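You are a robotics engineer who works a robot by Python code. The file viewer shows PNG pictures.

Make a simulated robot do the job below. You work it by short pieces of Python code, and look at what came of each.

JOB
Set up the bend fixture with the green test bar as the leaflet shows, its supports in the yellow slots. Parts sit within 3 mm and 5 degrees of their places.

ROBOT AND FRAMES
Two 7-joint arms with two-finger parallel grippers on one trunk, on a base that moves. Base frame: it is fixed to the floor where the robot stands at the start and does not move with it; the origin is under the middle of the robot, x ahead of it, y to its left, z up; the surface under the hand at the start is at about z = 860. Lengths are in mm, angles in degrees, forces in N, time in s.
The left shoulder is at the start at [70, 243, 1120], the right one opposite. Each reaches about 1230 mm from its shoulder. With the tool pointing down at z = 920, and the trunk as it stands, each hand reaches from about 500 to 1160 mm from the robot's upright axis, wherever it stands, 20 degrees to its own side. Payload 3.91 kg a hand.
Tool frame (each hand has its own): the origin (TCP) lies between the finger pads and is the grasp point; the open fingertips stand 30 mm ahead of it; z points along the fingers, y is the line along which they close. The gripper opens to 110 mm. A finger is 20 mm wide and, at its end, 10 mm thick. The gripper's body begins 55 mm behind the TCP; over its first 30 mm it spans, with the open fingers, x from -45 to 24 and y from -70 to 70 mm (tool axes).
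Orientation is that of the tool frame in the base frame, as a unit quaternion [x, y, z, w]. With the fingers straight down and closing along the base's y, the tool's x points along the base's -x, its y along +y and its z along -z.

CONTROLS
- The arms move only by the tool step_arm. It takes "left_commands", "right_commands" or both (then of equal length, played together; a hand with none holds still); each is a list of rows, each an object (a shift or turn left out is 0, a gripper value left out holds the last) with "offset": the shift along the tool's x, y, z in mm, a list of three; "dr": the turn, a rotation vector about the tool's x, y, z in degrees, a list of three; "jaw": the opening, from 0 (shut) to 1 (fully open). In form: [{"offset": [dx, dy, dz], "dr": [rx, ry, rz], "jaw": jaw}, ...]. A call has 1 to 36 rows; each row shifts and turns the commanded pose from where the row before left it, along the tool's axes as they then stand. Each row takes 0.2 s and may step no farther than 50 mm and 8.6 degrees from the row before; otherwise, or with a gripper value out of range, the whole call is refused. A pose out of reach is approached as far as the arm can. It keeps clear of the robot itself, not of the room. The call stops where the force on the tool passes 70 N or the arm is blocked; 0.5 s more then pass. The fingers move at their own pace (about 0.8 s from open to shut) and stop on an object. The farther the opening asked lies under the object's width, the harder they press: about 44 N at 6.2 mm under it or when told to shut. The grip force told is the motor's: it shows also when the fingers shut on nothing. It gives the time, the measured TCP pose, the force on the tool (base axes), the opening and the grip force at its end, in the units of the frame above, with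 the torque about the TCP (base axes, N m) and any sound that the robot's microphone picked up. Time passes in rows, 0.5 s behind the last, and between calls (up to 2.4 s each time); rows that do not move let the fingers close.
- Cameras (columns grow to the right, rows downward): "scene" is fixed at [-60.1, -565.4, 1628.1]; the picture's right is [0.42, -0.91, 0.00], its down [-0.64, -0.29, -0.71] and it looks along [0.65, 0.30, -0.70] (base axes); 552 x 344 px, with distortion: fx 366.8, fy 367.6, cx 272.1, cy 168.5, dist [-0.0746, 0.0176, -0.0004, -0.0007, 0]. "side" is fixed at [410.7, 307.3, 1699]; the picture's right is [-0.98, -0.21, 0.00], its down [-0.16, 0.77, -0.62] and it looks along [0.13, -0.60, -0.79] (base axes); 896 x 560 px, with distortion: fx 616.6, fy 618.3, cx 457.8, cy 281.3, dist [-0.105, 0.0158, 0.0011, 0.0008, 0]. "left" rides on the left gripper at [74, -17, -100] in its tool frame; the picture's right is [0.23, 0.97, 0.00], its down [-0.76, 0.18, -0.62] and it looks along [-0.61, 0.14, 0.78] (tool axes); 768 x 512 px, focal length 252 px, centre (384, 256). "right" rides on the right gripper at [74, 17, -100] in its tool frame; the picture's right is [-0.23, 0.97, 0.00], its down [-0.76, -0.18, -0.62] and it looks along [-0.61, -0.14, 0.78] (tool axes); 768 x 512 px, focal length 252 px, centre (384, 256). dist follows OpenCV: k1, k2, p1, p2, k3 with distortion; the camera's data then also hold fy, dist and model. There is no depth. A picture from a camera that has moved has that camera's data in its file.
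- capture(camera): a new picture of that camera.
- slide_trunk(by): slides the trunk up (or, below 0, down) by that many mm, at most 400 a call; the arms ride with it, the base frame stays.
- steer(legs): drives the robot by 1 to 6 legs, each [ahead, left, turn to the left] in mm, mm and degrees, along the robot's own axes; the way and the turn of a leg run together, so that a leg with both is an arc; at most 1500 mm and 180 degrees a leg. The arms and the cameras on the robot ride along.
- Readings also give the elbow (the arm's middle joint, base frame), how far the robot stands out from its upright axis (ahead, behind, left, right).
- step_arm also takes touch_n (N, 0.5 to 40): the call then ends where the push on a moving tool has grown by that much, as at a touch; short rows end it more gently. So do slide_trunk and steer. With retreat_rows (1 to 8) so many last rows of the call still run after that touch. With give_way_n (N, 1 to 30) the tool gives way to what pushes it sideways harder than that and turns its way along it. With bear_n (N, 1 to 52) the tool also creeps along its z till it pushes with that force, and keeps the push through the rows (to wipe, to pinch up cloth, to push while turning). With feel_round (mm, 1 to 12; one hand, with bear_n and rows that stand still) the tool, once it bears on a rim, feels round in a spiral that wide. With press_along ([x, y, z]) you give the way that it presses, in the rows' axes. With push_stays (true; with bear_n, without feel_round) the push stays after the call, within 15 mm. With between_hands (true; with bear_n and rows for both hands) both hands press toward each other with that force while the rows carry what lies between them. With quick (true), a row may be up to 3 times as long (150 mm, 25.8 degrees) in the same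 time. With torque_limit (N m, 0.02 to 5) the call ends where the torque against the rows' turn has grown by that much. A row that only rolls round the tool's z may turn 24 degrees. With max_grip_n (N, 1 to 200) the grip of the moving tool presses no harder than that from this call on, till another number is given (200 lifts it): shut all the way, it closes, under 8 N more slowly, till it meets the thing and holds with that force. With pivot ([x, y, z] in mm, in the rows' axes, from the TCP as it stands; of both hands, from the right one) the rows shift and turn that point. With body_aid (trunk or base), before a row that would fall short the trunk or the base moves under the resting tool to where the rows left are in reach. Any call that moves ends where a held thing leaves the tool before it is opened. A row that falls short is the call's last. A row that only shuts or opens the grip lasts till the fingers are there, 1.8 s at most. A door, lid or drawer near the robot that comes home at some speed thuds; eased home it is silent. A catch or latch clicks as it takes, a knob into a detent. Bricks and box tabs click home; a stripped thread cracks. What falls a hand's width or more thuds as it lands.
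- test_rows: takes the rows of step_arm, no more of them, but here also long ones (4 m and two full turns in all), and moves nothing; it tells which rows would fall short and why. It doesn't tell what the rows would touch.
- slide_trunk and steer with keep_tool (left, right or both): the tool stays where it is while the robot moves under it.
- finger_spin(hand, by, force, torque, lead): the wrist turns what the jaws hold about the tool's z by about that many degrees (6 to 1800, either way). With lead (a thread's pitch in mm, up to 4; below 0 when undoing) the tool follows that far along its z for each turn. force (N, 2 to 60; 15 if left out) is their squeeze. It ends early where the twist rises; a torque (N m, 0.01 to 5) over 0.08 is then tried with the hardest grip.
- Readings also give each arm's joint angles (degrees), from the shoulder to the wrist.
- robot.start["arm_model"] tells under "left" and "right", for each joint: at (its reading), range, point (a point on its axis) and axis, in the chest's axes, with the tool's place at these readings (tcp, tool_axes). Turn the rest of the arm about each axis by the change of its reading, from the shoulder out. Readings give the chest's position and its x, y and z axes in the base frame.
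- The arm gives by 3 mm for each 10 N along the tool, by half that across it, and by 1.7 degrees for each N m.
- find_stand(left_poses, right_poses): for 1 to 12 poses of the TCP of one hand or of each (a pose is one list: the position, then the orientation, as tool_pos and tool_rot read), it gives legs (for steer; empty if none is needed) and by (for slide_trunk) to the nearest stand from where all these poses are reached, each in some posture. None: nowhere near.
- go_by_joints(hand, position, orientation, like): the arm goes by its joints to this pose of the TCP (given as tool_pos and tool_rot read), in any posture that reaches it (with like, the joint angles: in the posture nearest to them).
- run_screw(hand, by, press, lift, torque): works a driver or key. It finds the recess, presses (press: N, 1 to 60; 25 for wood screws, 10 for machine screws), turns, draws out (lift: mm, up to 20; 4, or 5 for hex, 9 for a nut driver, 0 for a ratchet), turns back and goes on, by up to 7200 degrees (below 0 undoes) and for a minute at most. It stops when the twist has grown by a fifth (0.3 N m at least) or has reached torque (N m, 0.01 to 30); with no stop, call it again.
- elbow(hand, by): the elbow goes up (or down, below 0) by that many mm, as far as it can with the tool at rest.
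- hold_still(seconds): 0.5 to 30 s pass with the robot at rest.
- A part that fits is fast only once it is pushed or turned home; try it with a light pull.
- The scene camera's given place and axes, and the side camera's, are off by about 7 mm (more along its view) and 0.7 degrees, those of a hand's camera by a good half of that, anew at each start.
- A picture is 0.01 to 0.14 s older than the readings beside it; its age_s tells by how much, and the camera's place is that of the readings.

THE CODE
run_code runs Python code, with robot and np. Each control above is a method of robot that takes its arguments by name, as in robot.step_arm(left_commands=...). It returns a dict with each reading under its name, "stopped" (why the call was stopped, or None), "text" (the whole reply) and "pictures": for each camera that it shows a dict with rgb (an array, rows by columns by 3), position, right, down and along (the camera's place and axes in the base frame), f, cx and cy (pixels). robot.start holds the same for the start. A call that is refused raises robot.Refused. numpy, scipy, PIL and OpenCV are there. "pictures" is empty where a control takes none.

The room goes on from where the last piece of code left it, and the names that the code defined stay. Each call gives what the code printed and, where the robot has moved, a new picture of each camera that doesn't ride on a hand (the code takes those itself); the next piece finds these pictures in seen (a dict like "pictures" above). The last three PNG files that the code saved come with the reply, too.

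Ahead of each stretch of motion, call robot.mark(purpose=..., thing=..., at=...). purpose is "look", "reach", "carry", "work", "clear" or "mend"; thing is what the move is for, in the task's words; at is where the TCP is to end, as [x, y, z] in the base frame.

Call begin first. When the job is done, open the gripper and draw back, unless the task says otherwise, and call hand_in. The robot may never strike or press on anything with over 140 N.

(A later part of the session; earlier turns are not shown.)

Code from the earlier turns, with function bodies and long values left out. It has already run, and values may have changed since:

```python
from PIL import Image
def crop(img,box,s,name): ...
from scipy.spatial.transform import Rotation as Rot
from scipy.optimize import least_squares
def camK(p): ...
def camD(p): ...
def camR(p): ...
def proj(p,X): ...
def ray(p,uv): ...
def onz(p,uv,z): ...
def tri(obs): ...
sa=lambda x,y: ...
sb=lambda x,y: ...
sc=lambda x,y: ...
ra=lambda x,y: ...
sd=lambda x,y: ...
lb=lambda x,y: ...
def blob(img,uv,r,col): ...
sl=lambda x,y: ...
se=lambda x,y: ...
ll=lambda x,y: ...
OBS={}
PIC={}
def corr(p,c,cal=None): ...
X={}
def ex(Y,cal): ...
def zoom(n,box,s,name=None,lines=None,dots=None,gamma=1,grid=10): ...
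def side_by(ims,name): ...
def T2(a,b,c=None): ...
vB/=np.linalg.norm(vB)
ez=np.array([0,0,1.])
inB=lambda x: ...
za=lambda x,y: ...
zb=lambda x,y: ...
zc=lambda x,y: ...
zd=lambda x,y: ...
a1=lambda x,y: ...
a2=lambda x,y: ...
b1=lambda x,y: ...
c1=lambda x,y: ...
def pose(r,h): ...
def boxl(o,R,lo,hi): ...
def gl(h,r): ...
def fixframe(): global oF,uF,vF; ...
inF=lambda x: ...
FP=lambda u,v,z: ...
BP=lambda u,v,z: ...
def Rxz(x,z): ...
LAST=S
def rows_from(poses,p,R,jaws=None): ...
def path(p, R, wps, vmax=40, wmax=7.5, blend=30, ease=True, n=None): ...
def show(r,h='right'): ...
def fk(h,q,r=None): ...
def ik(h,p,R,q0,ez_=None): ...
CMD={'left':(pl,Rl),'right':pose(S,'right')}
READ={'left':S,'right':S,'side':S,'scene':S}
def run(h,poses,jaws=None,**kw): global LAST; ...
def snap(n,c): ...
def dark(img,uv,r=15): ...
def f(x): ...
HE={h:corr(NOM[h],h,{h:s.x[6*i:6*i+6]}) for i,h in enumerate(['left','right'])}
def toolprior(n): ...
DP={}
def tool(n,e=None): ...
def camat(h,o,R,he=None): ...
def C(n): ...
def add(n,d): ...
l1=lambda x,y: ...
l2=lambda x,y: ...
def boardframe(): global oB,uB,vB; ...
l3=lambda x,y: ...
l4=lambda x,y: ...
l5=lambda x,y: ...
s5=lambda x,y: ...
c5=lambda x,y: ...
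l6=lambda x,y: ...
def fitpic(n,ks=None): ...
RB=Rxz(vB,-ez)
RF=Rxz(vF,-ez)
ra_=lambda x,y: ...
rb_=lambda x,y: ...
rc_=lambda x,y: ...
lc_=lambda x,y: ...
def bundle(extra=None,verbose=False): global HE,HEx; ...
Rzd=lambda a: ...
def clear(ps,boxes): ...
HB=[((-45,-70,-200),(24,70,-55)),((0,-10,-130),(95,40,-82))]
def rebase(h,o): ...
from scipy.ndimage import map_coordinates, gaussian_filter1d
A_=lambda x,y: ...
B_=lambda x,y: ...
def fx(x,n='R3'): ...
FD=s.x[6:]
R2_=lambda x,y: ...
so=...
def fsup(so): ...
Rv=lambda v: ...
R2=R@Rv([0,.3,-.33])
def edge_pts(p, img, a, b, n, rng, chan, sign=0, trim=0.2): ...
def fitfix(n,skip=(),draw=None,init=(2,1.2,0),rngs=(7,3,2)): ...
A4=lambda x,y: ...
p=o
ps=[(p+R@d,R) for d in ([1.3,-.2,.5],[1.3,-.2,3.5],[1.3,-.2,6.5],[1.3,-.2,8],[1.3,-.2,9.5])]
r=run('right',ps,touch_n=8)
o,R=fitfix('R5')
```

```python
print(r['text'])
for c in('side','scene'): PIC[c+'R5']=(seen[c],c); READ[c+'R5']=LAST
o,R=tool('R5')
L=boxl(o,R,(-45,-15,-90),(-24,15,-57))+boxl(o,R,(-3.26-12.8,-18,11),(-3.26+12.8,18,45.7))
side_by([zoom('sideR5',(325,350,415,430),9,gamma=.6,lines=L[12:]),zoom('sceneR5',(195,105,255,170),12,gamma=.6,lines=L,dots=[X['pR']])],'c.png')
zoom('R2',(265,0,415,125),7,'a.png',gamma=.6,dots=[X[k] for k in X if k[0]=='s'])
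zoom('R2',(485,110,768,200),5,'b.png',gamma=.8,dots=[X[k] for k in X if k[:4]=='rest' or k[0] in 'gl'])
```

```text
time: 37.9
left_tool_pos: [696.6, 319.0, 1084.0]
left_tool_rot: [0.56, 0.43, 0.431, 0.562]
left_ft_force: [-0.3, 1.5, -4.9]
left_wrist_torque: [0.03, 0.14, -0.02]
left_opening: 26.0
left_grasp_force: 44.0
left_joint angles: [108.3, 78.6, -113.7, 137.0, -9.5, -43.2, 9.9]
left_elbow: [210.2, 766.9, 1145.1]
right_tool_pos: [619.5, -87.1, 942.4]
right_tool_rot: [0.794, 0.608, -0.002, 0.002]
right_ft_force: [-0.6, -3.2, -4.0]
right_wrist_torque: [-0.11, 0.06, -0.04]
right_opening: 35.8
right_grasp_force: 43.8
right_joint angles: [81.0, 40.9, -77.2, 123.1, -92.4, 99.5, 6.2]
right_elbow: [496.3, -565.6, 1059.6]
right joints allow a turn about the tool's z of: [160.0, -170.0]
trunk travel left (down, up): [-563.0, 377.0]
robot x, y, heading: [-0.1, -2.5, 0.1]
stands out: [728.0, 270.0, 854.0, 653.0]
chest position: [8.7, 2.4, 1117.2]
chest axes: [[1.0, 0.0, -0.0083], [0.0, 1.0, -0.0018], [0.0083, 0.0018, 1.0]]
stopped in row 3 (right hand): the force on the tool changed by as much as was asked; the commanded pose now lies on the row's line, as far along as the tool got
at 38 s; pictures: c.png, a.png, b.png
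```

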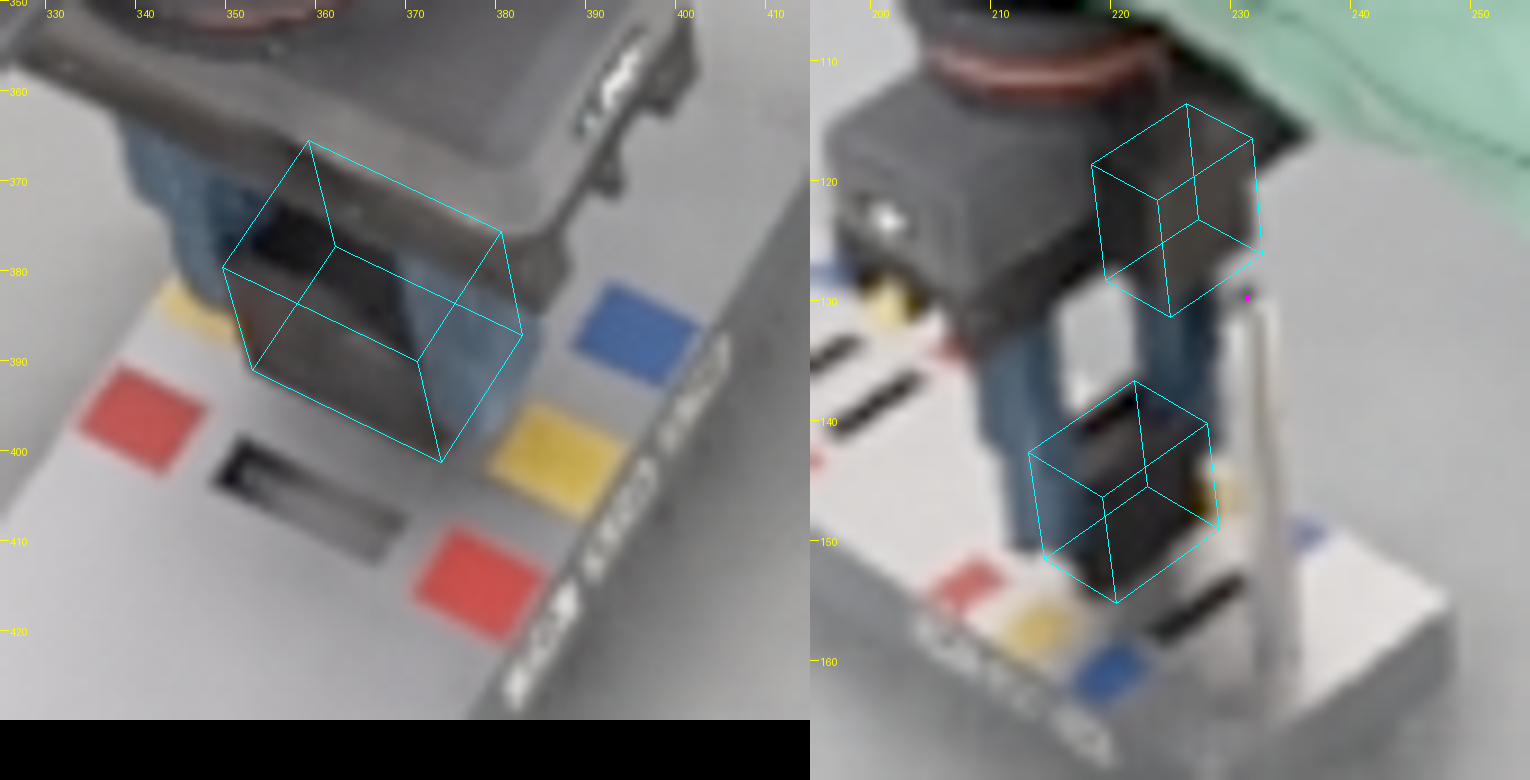

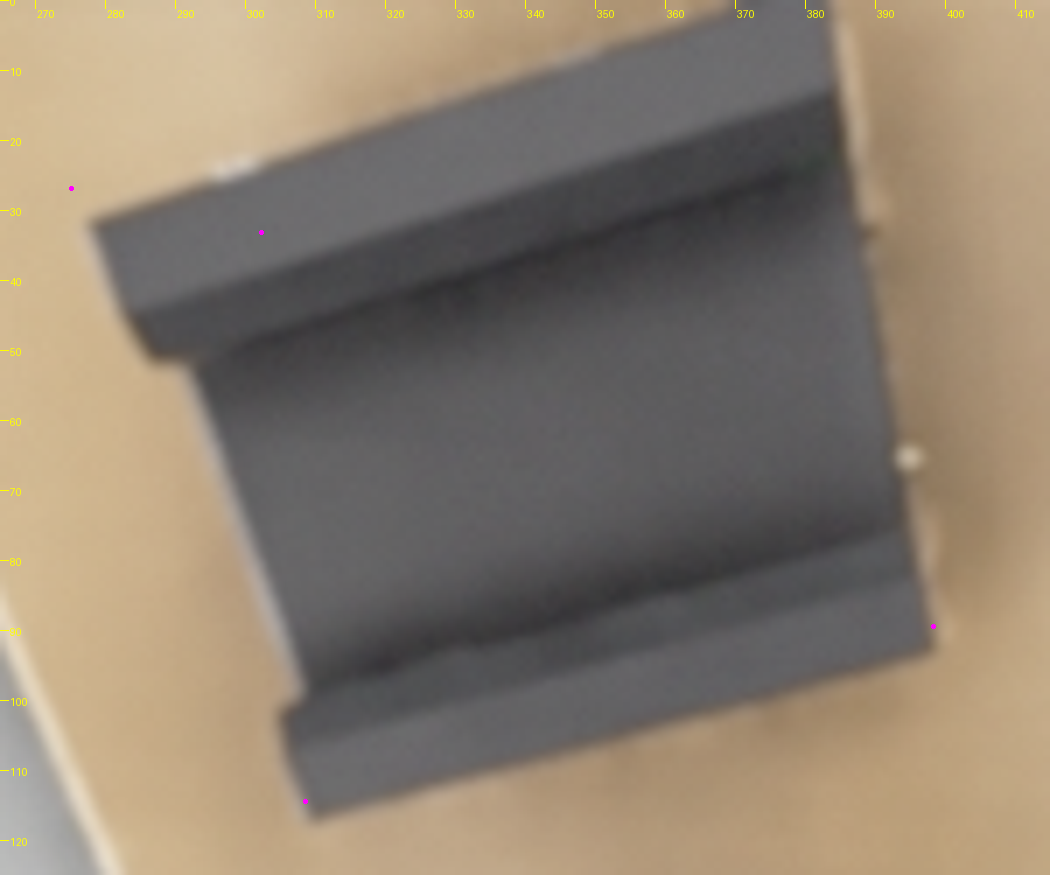

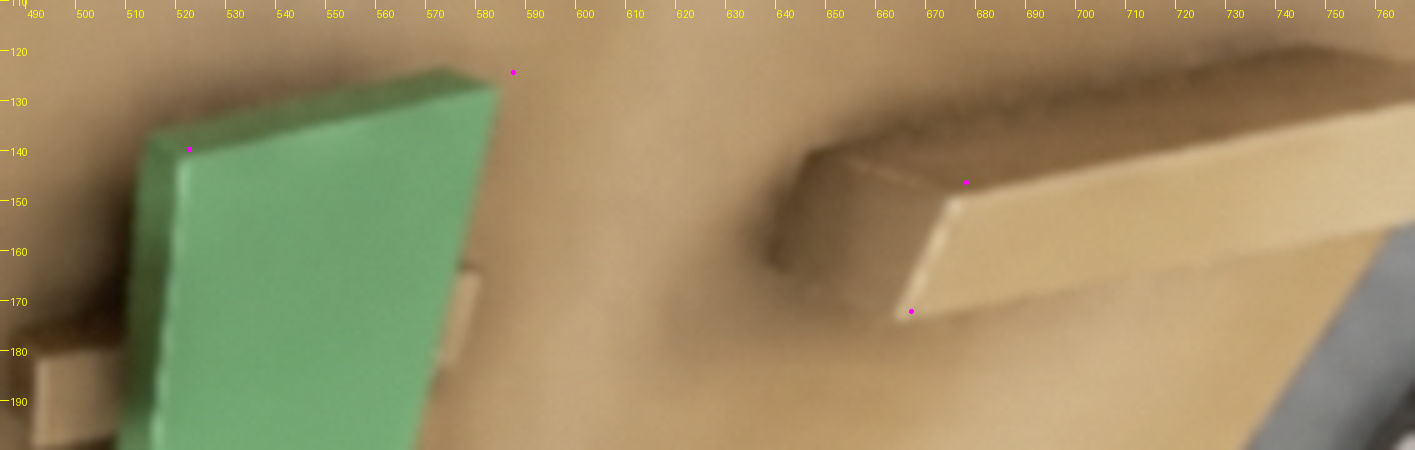

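```python
Ra=lambda x,y:(265+x/7,y/7); Rb_=lambda x,y:(485+x/5,110+y/5)
add('R2',{'s1Ln':Ra(87,221),'s1Rn':Ra(309,825),'s1Rf':Ra(938,653),'g1':Rb_(500,88),'g2':Rb_(180,160),'restL_nL':Rb_(949,199),'restL_nR':Rb_(892,322)})
def fitpic(n,ks=None):
    l=[(k,uv) for k in OBS for m,uv in OBS[k] if m==n and k in X and (ks is None or k in ks)]
    f=lambda e:np.r_[e/[2,2,2,.2,.2,.3],((proj(camat(PIC[n][1],*tool(n,e)),[X[k] for k,_ in l])-[uv for _,uv in l])/.5).ravel()]
    s=least_squares(f,np.zeros(6)); DP[n]=s.x; print(n,s.x,np.abs(s.fun[6:]).max()*.5)
fitpic('R2'); o,R=tool('R2')
for k in ['s2Lf','s2Rf','s2Rn','s2Ln','s1Ln','s1Rn','s1Rf']: print(k,R.T@(X[k]-o))
for z in (9,10,11): print(z,[onz(HE['right'],u,z)[:2] for _,u in so[2:]],[onz(HE['right'],Ra(*a),z)[:2] for a in [(87,221),(309,825),(938,653)]])
print([onz(HE['right'],so[0][1],z)[:2] for z in(42,44,46)],[onz(HE['right'],so[1][1],z)[:2] for z in(42,44,46)])
```

```text
R2 [ 0.67  1.05  0.65 -0.07 -0.08  0.17] 0.5666286020638154
s2Lf [10.63 17.59 10.2 ]
s2Rf [-14.66  17.67  10.14]
s2Rn [-14.98 -17.71  10.37]
s2Ln [ 10.67 -17.61   9.99]
s1Ln [ 90.98 -17.93  10.07]
s1Rn [ 65.16 -17.59   9.9 ]
s1Rf [65.27 17.69  9.62]
9 [array([-14.42, -17.75]), array([-13.75,  17.15]), array([ 10.55, -17.81]), array([10.61, 17.95])] [array([ 90.85, -17.53]), array([ 65.2 , -17.58]), array([65.31, 17.85])]
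10 [array([-15.26, -18.04]), array([-14.58,  17.17]), array([  9.94, -18.11]), array([10.  , 17.98])] [array([ 90.97, -17.83]), array([ 65.09, -17.88]), array([65.2 , 17.88])]
11 [array([-16.1 , -18.34]), array([-15.41,  17.19]), array([  9.33, -18.41]), array([ 9.39, 18.  ])] [array([ 91.09, -18.12]), array([ 64.98, -18.17]), array([65.09, 17.91])]
[array([ 10.89, -16.98]), array([  9.96, -17.42]), array([  9.02, -17.87])] [array([11.22, 17.61]), array([10.29, 17.65]), array([ 9.36, 17.69])]
at 38 s; pictures: none, as the robot has not moved
```

```python
o,R=tool('R5'); CMD['right']=(o,R)
robot.mark(purpose='work',thing='support',at=(o-9.4*ez).tolist())
r=run('right',[(o+R@[-.5,0,0],R)]*5,bear_n=14,give_way_n=1.5); print(r['text'][-400:]); snap('R6','right')
o,R=fitfix('R6'); print(' rot err',np.degrees(Rot.from_matrix(R.T@RF).as_rotvec()),'slot in tool',R.T@(FP(0,-60,oF[2])-o))
zoom('R6',(295,130,465,300),6,'a.png',gamma=.55)
```

```text
miss [-0.76 -0.63 -8.77] [0.15 0.16 0.08]
t 39.3 stopped None pos [619.2 -87.1 933.6] B [ -9.12 395.35 933.6 ] F [ -0.28 -58.81 933.6 ] 
 open 35.8 grip 44.1 F [-0.1, 0.2, 13.4] T [-0.1, 0.28, -0.03] 
 q [80.2, 41.1, -77.5, 122.9, -93.1, 99.0, 5.9] elbow [498.4, -570.6, 1050.3] chest [8.3, 2.8, 1117.0]
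angles: [80.2, 41.1, -77.5, 122.9, -93.1, 99.0, 5.9]
right_elbow: [498.4, -570.6, 1050.3]
right joints allow a turn about the tool's z of: [170.0, -170.0]
trunk travel left (down, up): [-563.0, 377.0]
robot x, y, heading: [-0.1, -2.5, 0.1]
stands out: [728.0, 270.0, 854.0, 654.0]
chest position: [8.3, 2.8, 1117.0]
chest axes: [[1.0, 0.0002, -0.0073], [-0.0002, 1.0, -0.0024], [0.0073, 0.0024, 1.0]]
R6 63 e [ 0.6   1.48  0.19 -0.12 -0.02 -0.12] rms 0.20666814504639283 tool F [  0.46 -57.56 933.87]
 rot err [-0.21  0.31 -0.01] slot in tool [-2.21 -0.3  43.86]
at 39 s; pictures: scene, side, R6.png, a.png
```

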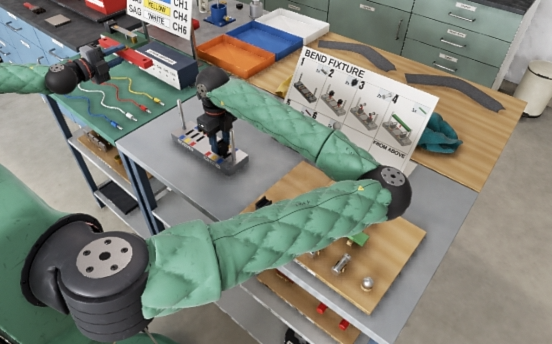

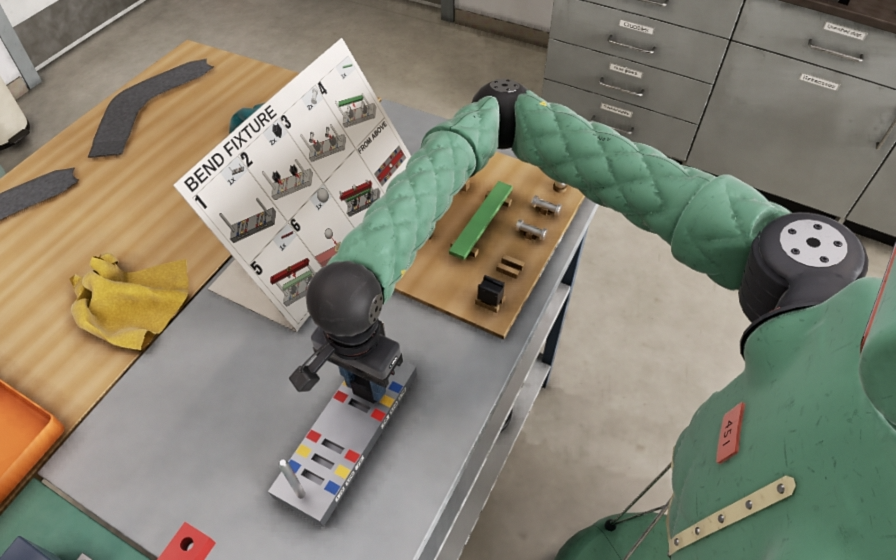

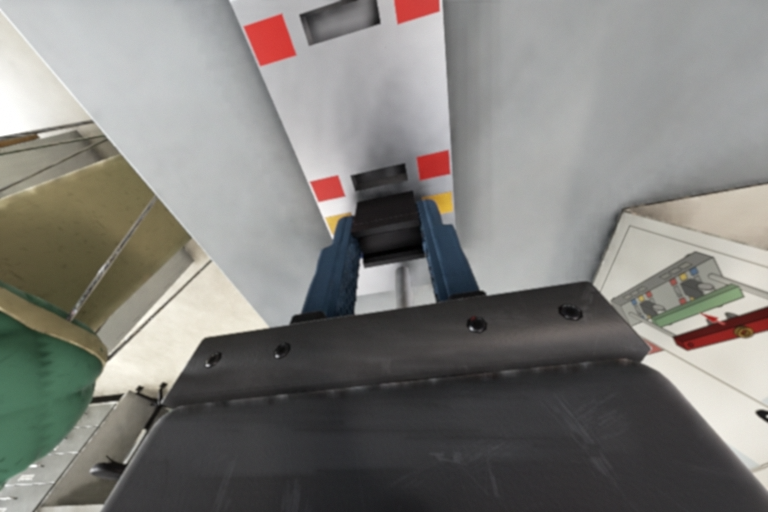

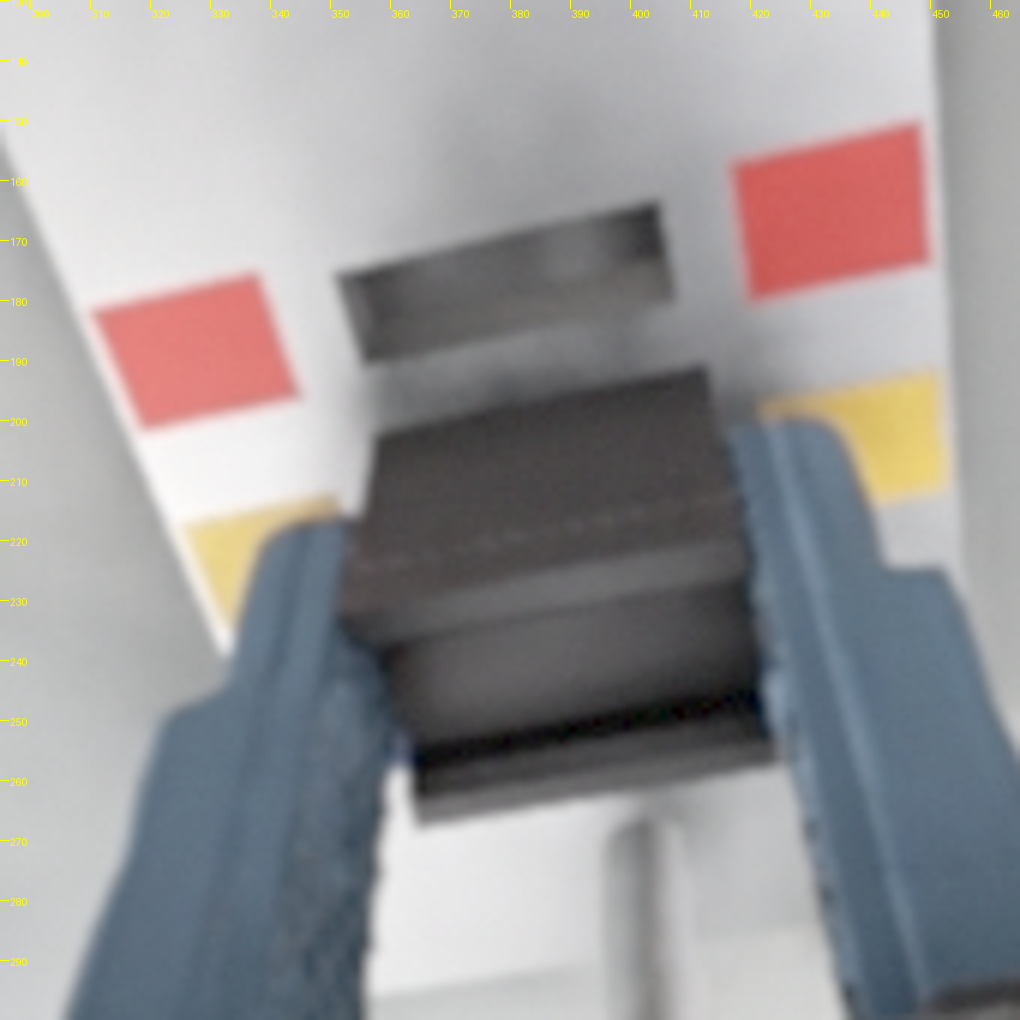

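```python
o,R=tool('R6'); CMD['right']=(o,R)
robot.mark(purpose='clear',thing='support',at=(o+42*ez).tolist())
r=run('right',[(o,R),(o+6*ez,R),(o+22*ez+2*vF,R),(o+42*ez+4*vF,R)],jaws=[50/110,None,None,None])
s1=np.mean([X['s1'+k] for k in('Lf','Rf','Ln','Rn')],0)
p,R=CMD['right']
ps=path(p,R,[(FP(-80,-70,992),RF),(s1+75*ez,RB),(s1+45*ez,RB)],vmax=34,blend=30)
print(len(ps),clear(ps,HB+[((-11,-42,-55),(11,42,30))]))
robot.mark(purpose='reach',thing='support',at=(s1+10*ez).tolist())
r=run('right',ps); snap('R7','right')
for c in('side','scene'): snap(c+'R7',c)
side_by([zoom('sideR7',(325,340,425,430),8,gamma=.6),zoom('sceneR7',(190,110,255,180),10,gamma=.6)],'c.png')
Image.fromarray(PIC['R7'][0]['rgb']).save('b.png')
zoom('R7',(320,130,460,270),8,'a.png',gamma=.55)
```

```text
miss [-1.79 -2.17 -6.77] [ 0.04 -0.01  0.1 ]
t 40.8 stopped None pos [619.5 -84.4 969.1] B [ -9.59 398.02 969.1 ] F [ -0.7  -56.12 969.1 ] 
 open 49.8 grip 0.0 F [0.5, 0.1, 0.5] T [0.03, -0.02, -0.01] 
 q [82.5, 40.4, -75.6, 122.6, -89.9, 101.1, 6.6] elbow [503.2, -565.1, 1067.9] chest [9.0, 2.5, 1115.7]
13 28.304149959044814
miss [-2.21 -0.9  -9.14] [ 0.46 -0.23  0.19]
t 44.5 stopped None pos [ 470.7 -301.   955.3] B [-91.53 148.34 955.3 ] F [ -87.29 -304.24  955.3 ] 
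 open 49.8 grip 0.0 F [0.5, -0.1, -0.1] T [0.03, 0.02, 0.02] 
 q [76.7, 74.0, -70.7, 143.4, -87.2, 96.2, -5.0] elbow [250.0, -751.8, 1086.1] chest [6.9, 0.8, 1118.3]
at 45 s; pictures: scene, side, c.png, b.png, a.png
```

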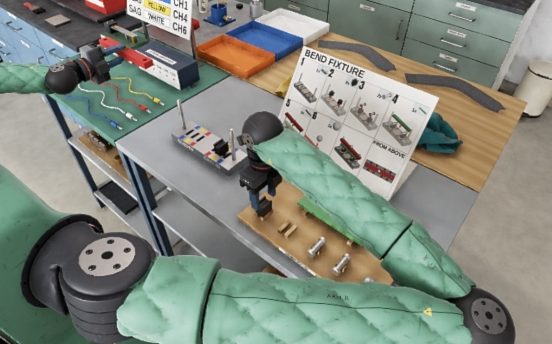

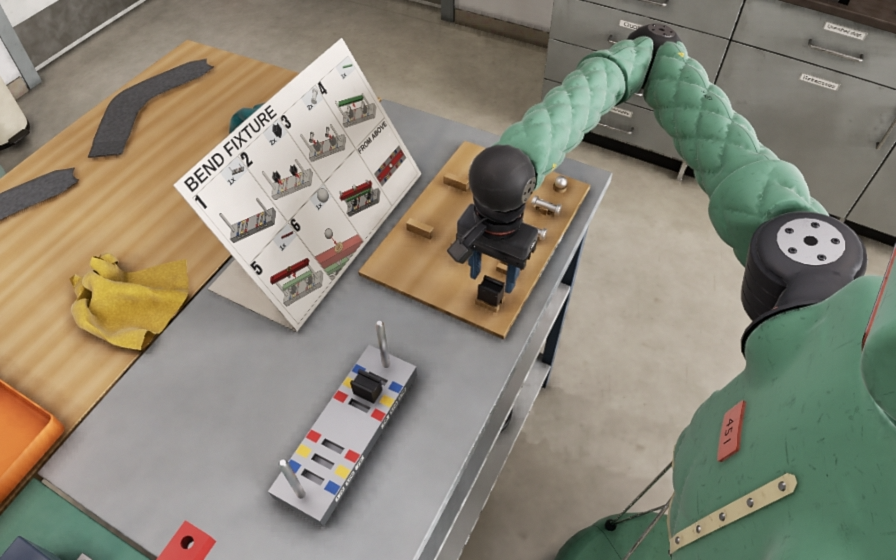

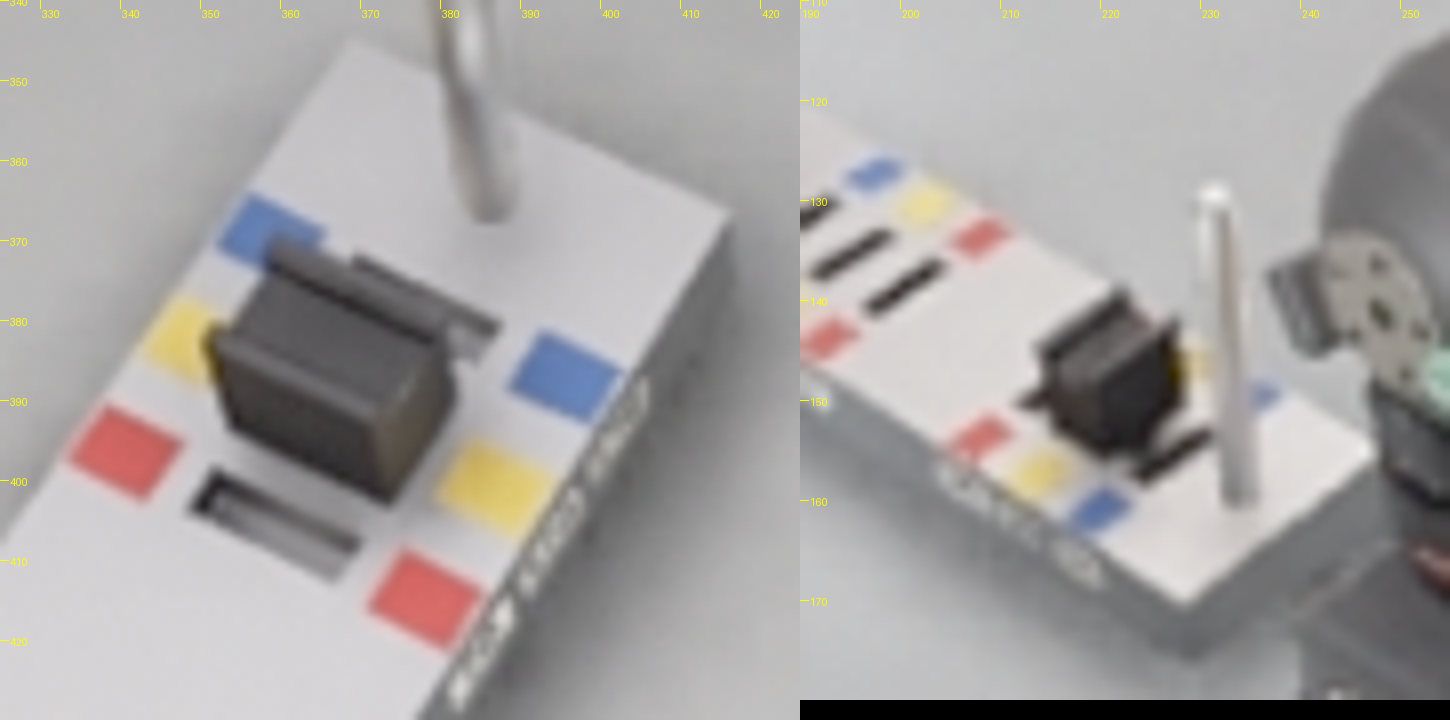

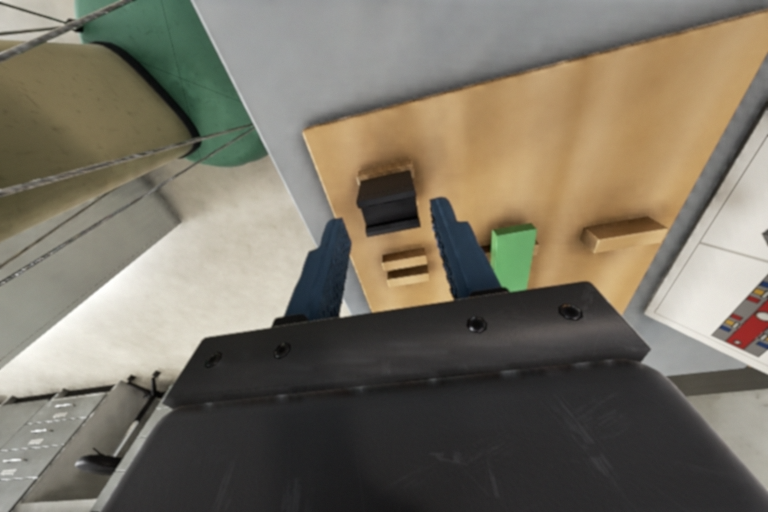

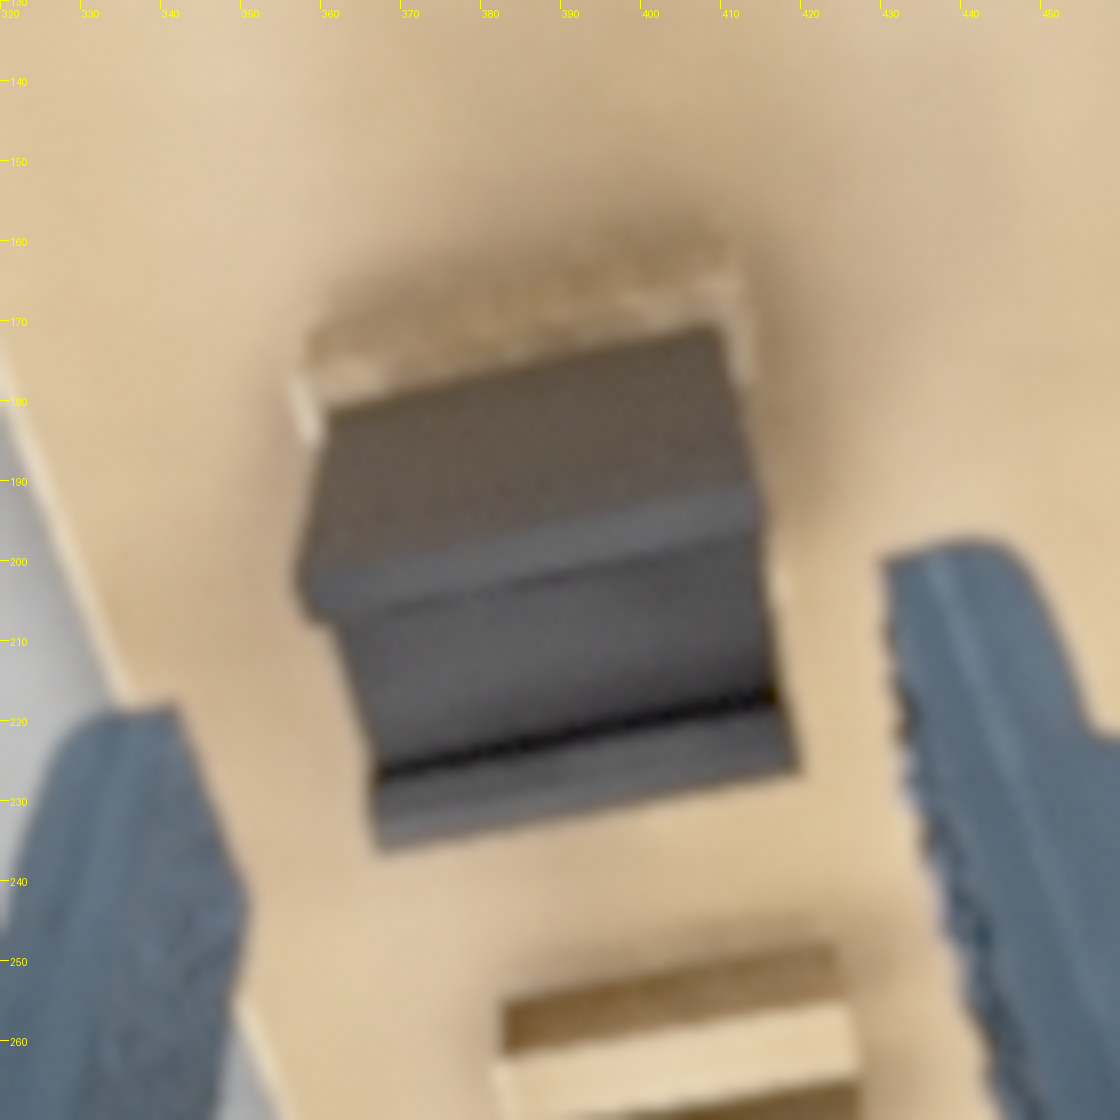

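```python
A7=lambda x,y:(320+x/8,130+y/8)
add('R7',{'s1Ln':A7(291,577),'s1Lf':A7(762,480),'s1Rf':A7(805,773),'s1Rn':A7(378,858),'bD':(303,130.3)})
fitpic('R7'); o,R=tool('R7'); d=R.T@(s1-o); print(d,np.degrees(Rot.from_matrix(R.T@RB).as_rotvec()))
CMD['right']=(o,R)
g=s1+1.0*vB+10*ez
ps=[(np.r_[(o+(g-o)*a)[:2],o[2]+(g[2]-o[2])*b],RB) for a,b in((.7,.2),(1,.55),(1,.85),(1,1))]
r=run('right',ps+[ps[-1]]*2,jaws=[None]*5+[0]); snap('R8','right')
side_by([zoom(n,(340,175,440,280),7,gamma=.55) for n in('R2','R8')],'a.png')
```

```text
R7 [0.98 1.17 1.67 0.04 0.1  0.24] 0.5589363927752515
[ 0.57  1.07 37.82] [-0.08 -0.55  0.48]
miss [ 0.61 -1.36 -1.44] [ 0.07 -0.09 -0.29]
t 46.4 stopped None pos [ 473.8 -300.5  928. ] B [-88.69 149.69 928.  ] F [ -84.43 -302.94  928.  ] 
 open 35.9 grip 44.1 F [-0.7, 0.5, 0.7] T [0.0, -0.01, -0.01] 
 q [74.1, 73.6, -72.2, 143.3, -91.2, 94.8, -4.6] elbow [252.2, -751.9, 1079.9] chest [6.7, 0.8, 1118.3]
at 46 s; pictures: scene, side, R8.png, a.png
```

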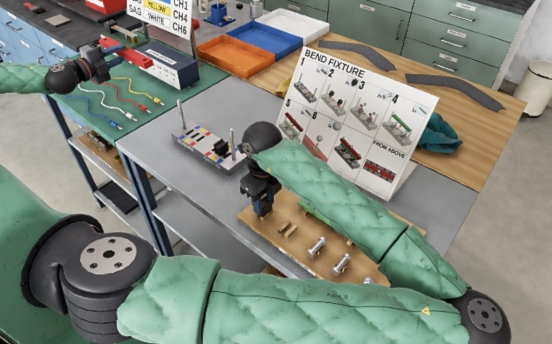

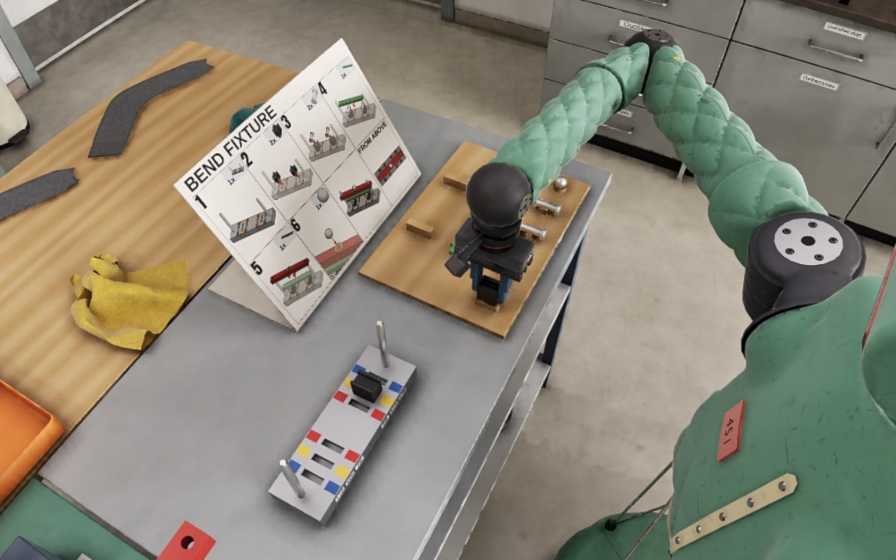

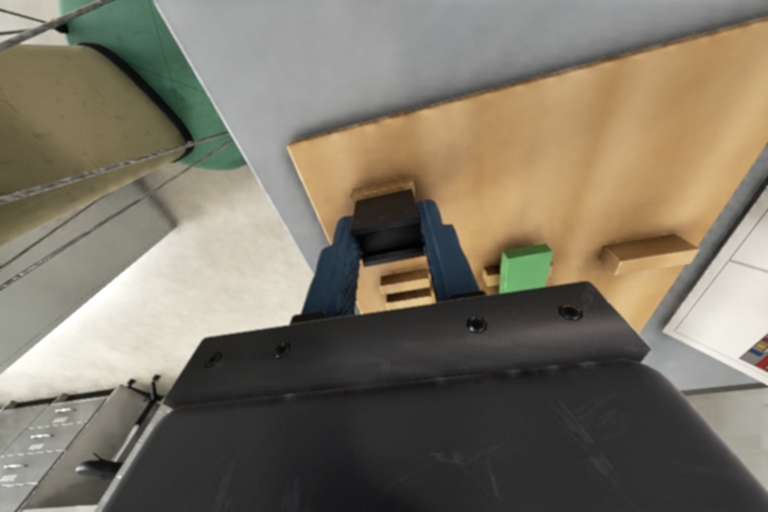

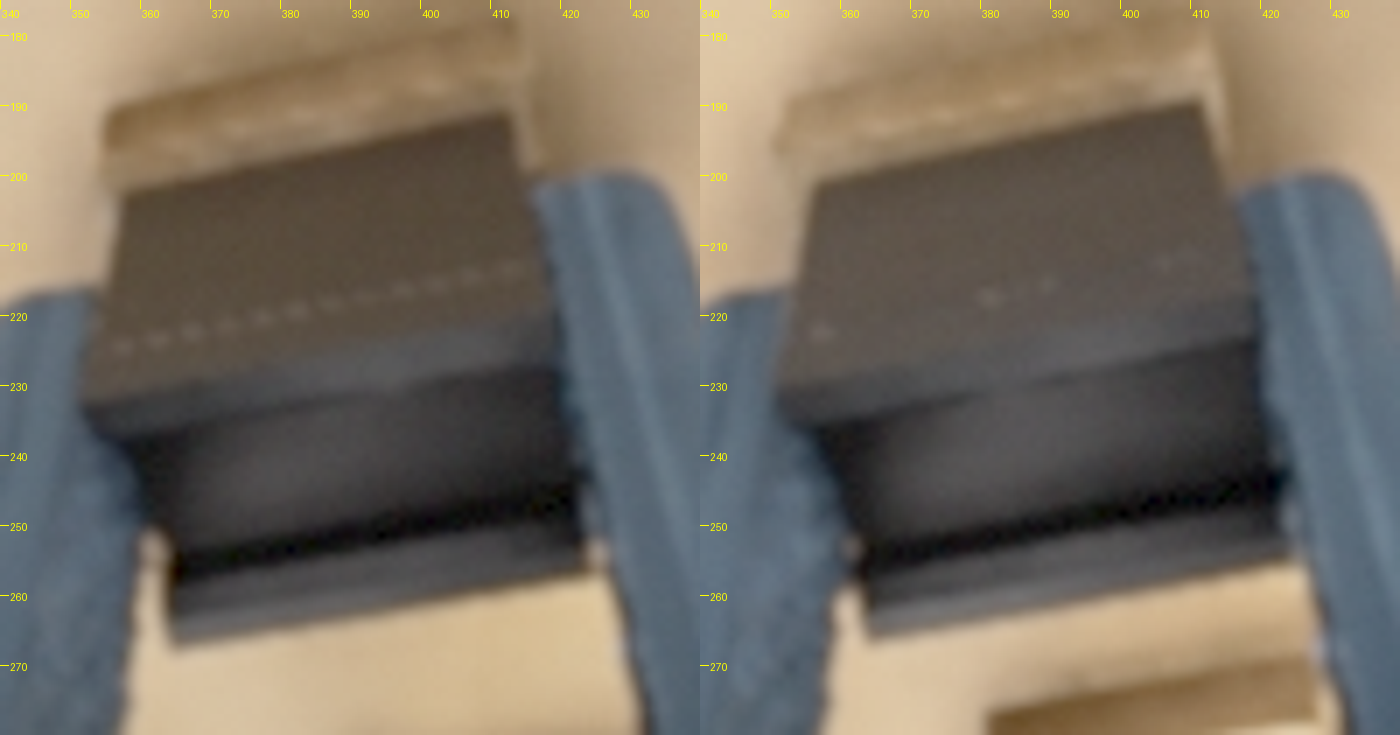

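```python
p,R=CMD['right']
ps=path(p,R,[(p+[0,0,62],R),(FP(-85,10,995),RF),(FP(-2,60,990),RF),(FP(-2,60,954),RF)],vmax=32,blend=30)
print(len(ps),clear(ps,HB+[((-15,-35,-55),(15,35,60))]))
robot.mark(purpose='carry',thing='support',at=FP(0,61,934).tolist())
r=run('right',ps); snap('R9','right')
o,R=fitfix('R9'); print(' rot err',np.degrees(Rot.from_matrix(R.T@RF).as_rotvec()),'slot in tool',R.T@(FP(0,60,oF[2])-o))
def fixl():
    L=[]
    for c in (-85,-60,-35,35,60,85):
        for su in(-1,1): L.append([FP(su*FD[2]+a*FD[3],c+b*FD[4],oF[2]) for a,b in((-1,-1),(1,-1),(1,1),(-1,1),(-1,-1))])
        L.append([FP(a*FD[0],c+b*FD[1],oF[2]) for a,b in((-1,-1),(1,-1),(1,1),(-1,1),(-1,-1))])
    return L
zoom('R9',(295,130,465,310),6,'a.png',gamma=.55,lines=fixl())
```

```text
18 23.865810661053413
miss [ 2.51 -2.58  0.3 ] [-0.07  0.09 -0.47]
t 51.2 stopped None pos [651.3  25.4 954.3] B [ -9.93 512.34 954.3 ] F [  1.1   58.17 954.3 ] 
 open 35.9 grip 44.2 F [-1.1, -0.1, -2.1] T [0.01, 0.02, 0.04] 
 q [85.5, 28.4, -81.3, 113.9, -91.4, 97.5, 10.7] elbow [561.3, -467.4, 1084.6] chest [8.8, 2.6, 1115.6]
R9 54 e [ 1.52  0.73 -1.21  0.03 -0.21  0.15] rms 0.20330766826368535 tool F [  2.24  58.53 952.8 ]
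 rot err [ 0.13 -0.   -0.3 ] slot in tool [ 1.46 -2.39 62.77]
at 51 s; pictures: scene, side, R9.png, a.png
```

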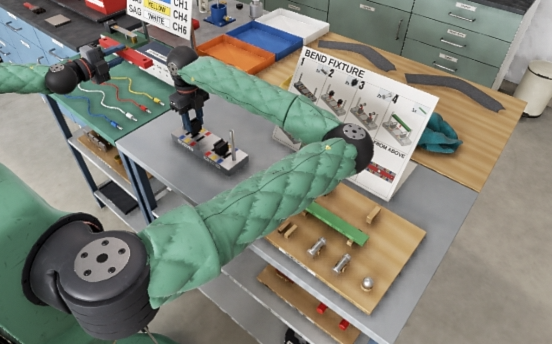

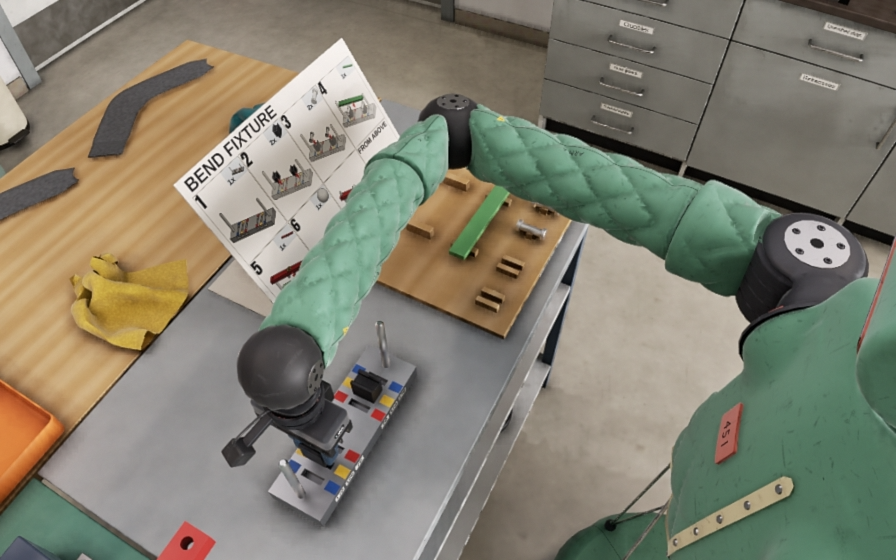

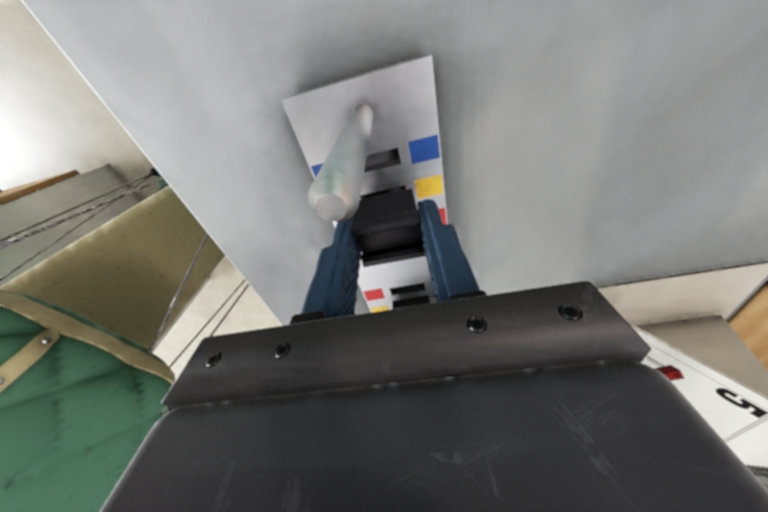

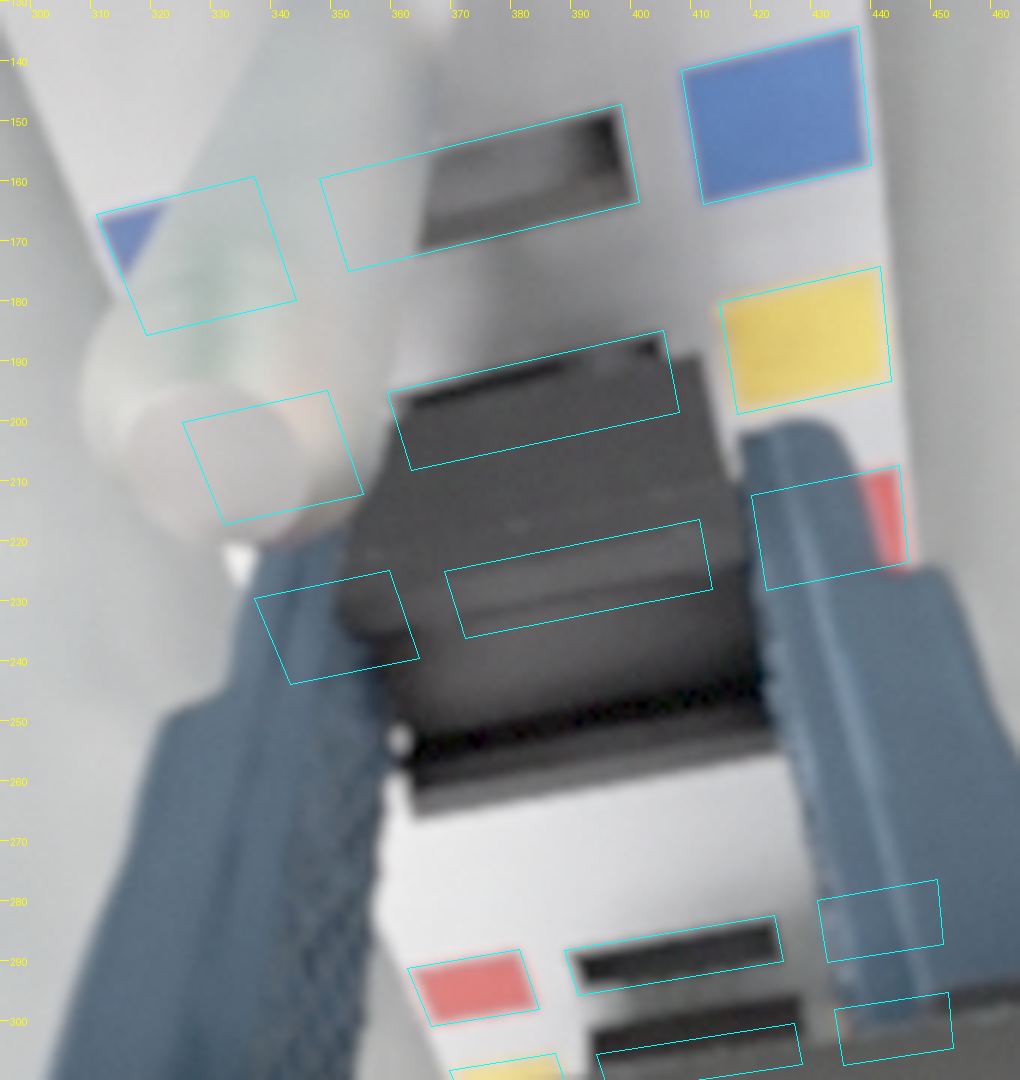

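```python
o,R=tool('R9'); CMD['right']=(o,R); R2=R@Rv([.1,0,-.3])
r=run('right',[(o+R@[2.2,-1.75,2],R2),(o+R@[2.2,-1.75,6.5],R2)]); snap('R10','right')
o,R=fitfix('R10'); d=R.T@(FP(0,60,oF[2])-o); print('slot in tool',d)
e=d[:2]-[-.8,-.5]
if np.abs(e).max()<1.5:
    CMD['right']=(o,R)
    robot.mark(purpose='work',thing='support',at=FP(0,61,933.5).tolist())
    r=run('right',[(o+R@[e[0],e[1],0],R)]*6,bear_n=12,give_way_n=1.5); snap('R11','right')
    o,R=fitfix('R11'); print(' rot err',np.degrees(Rot.from_matrix(R.T@RF).as_rotvec()),'slot in tool',R.T@(FP(0,60,oF[2])-o))
    zoom('R11',(295,130,465,310),6,'a.png',gamma=.55,lines=fixl())
```

```text
miss [-1.91 -1.53 -0.39] [-0.07  0.12 -0.48]
t 51.9 stopped None pos [649.5  26.5 945.9] B [-11.96 512.89 945.9 ] F [ -0.93  58.76 945.9 ] 
 open 35.9 grip 43.6 F [-0.1, 0.7, -2.6] T [-0.03, -0.01, 0.04] 
 q [85.1, 28.3, -81.6, 114.0, -91.9, 97.2, 10.9] elbow [560.0, -466.9, 1080.2] chest [8.9, 2.7, 1115.6]
R10 46 e [ 1.67  1.73 -0.07 -0.04 -0.19  0.12] rms 0.1767405021187215 tool F [  0.36  60.65 946.72]
slot in tool [-0.63 -0.5  56.7 ]
miss [ -1.18  -0.05 -12.72] [-0.05 -0.1  -0.1 ]
t 53.3 stopped None pos [650.1  28.1 934. ] B [-11.84 514.59 934.  ] F [ -0.77  60.46 934.  ] 
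 open 35.9 grip 44.0 F [0.5, -3.2, 8.5] T [0.03, -0.03, 0.09] 
 q [84.3, 28.3, -82.3, 114.0, -93.3, 96.5, 10.7] elbow [563.1, -466.7, 1071.6] chest [9.5, 3.1, 1116.1]
R11 33 e [ 1.62  0.87 -0.8   0.02 -0.23 -0.02] rms 0.14855770137900878 tool F [  0.18  60.61 932.91]
 rot err [ 0.47 -0.02 -0.43] slot in tool [-0.63 -0.53 42.88]
at 53 s; pictures: scene, side, R10.png, R11.png, a.png
```

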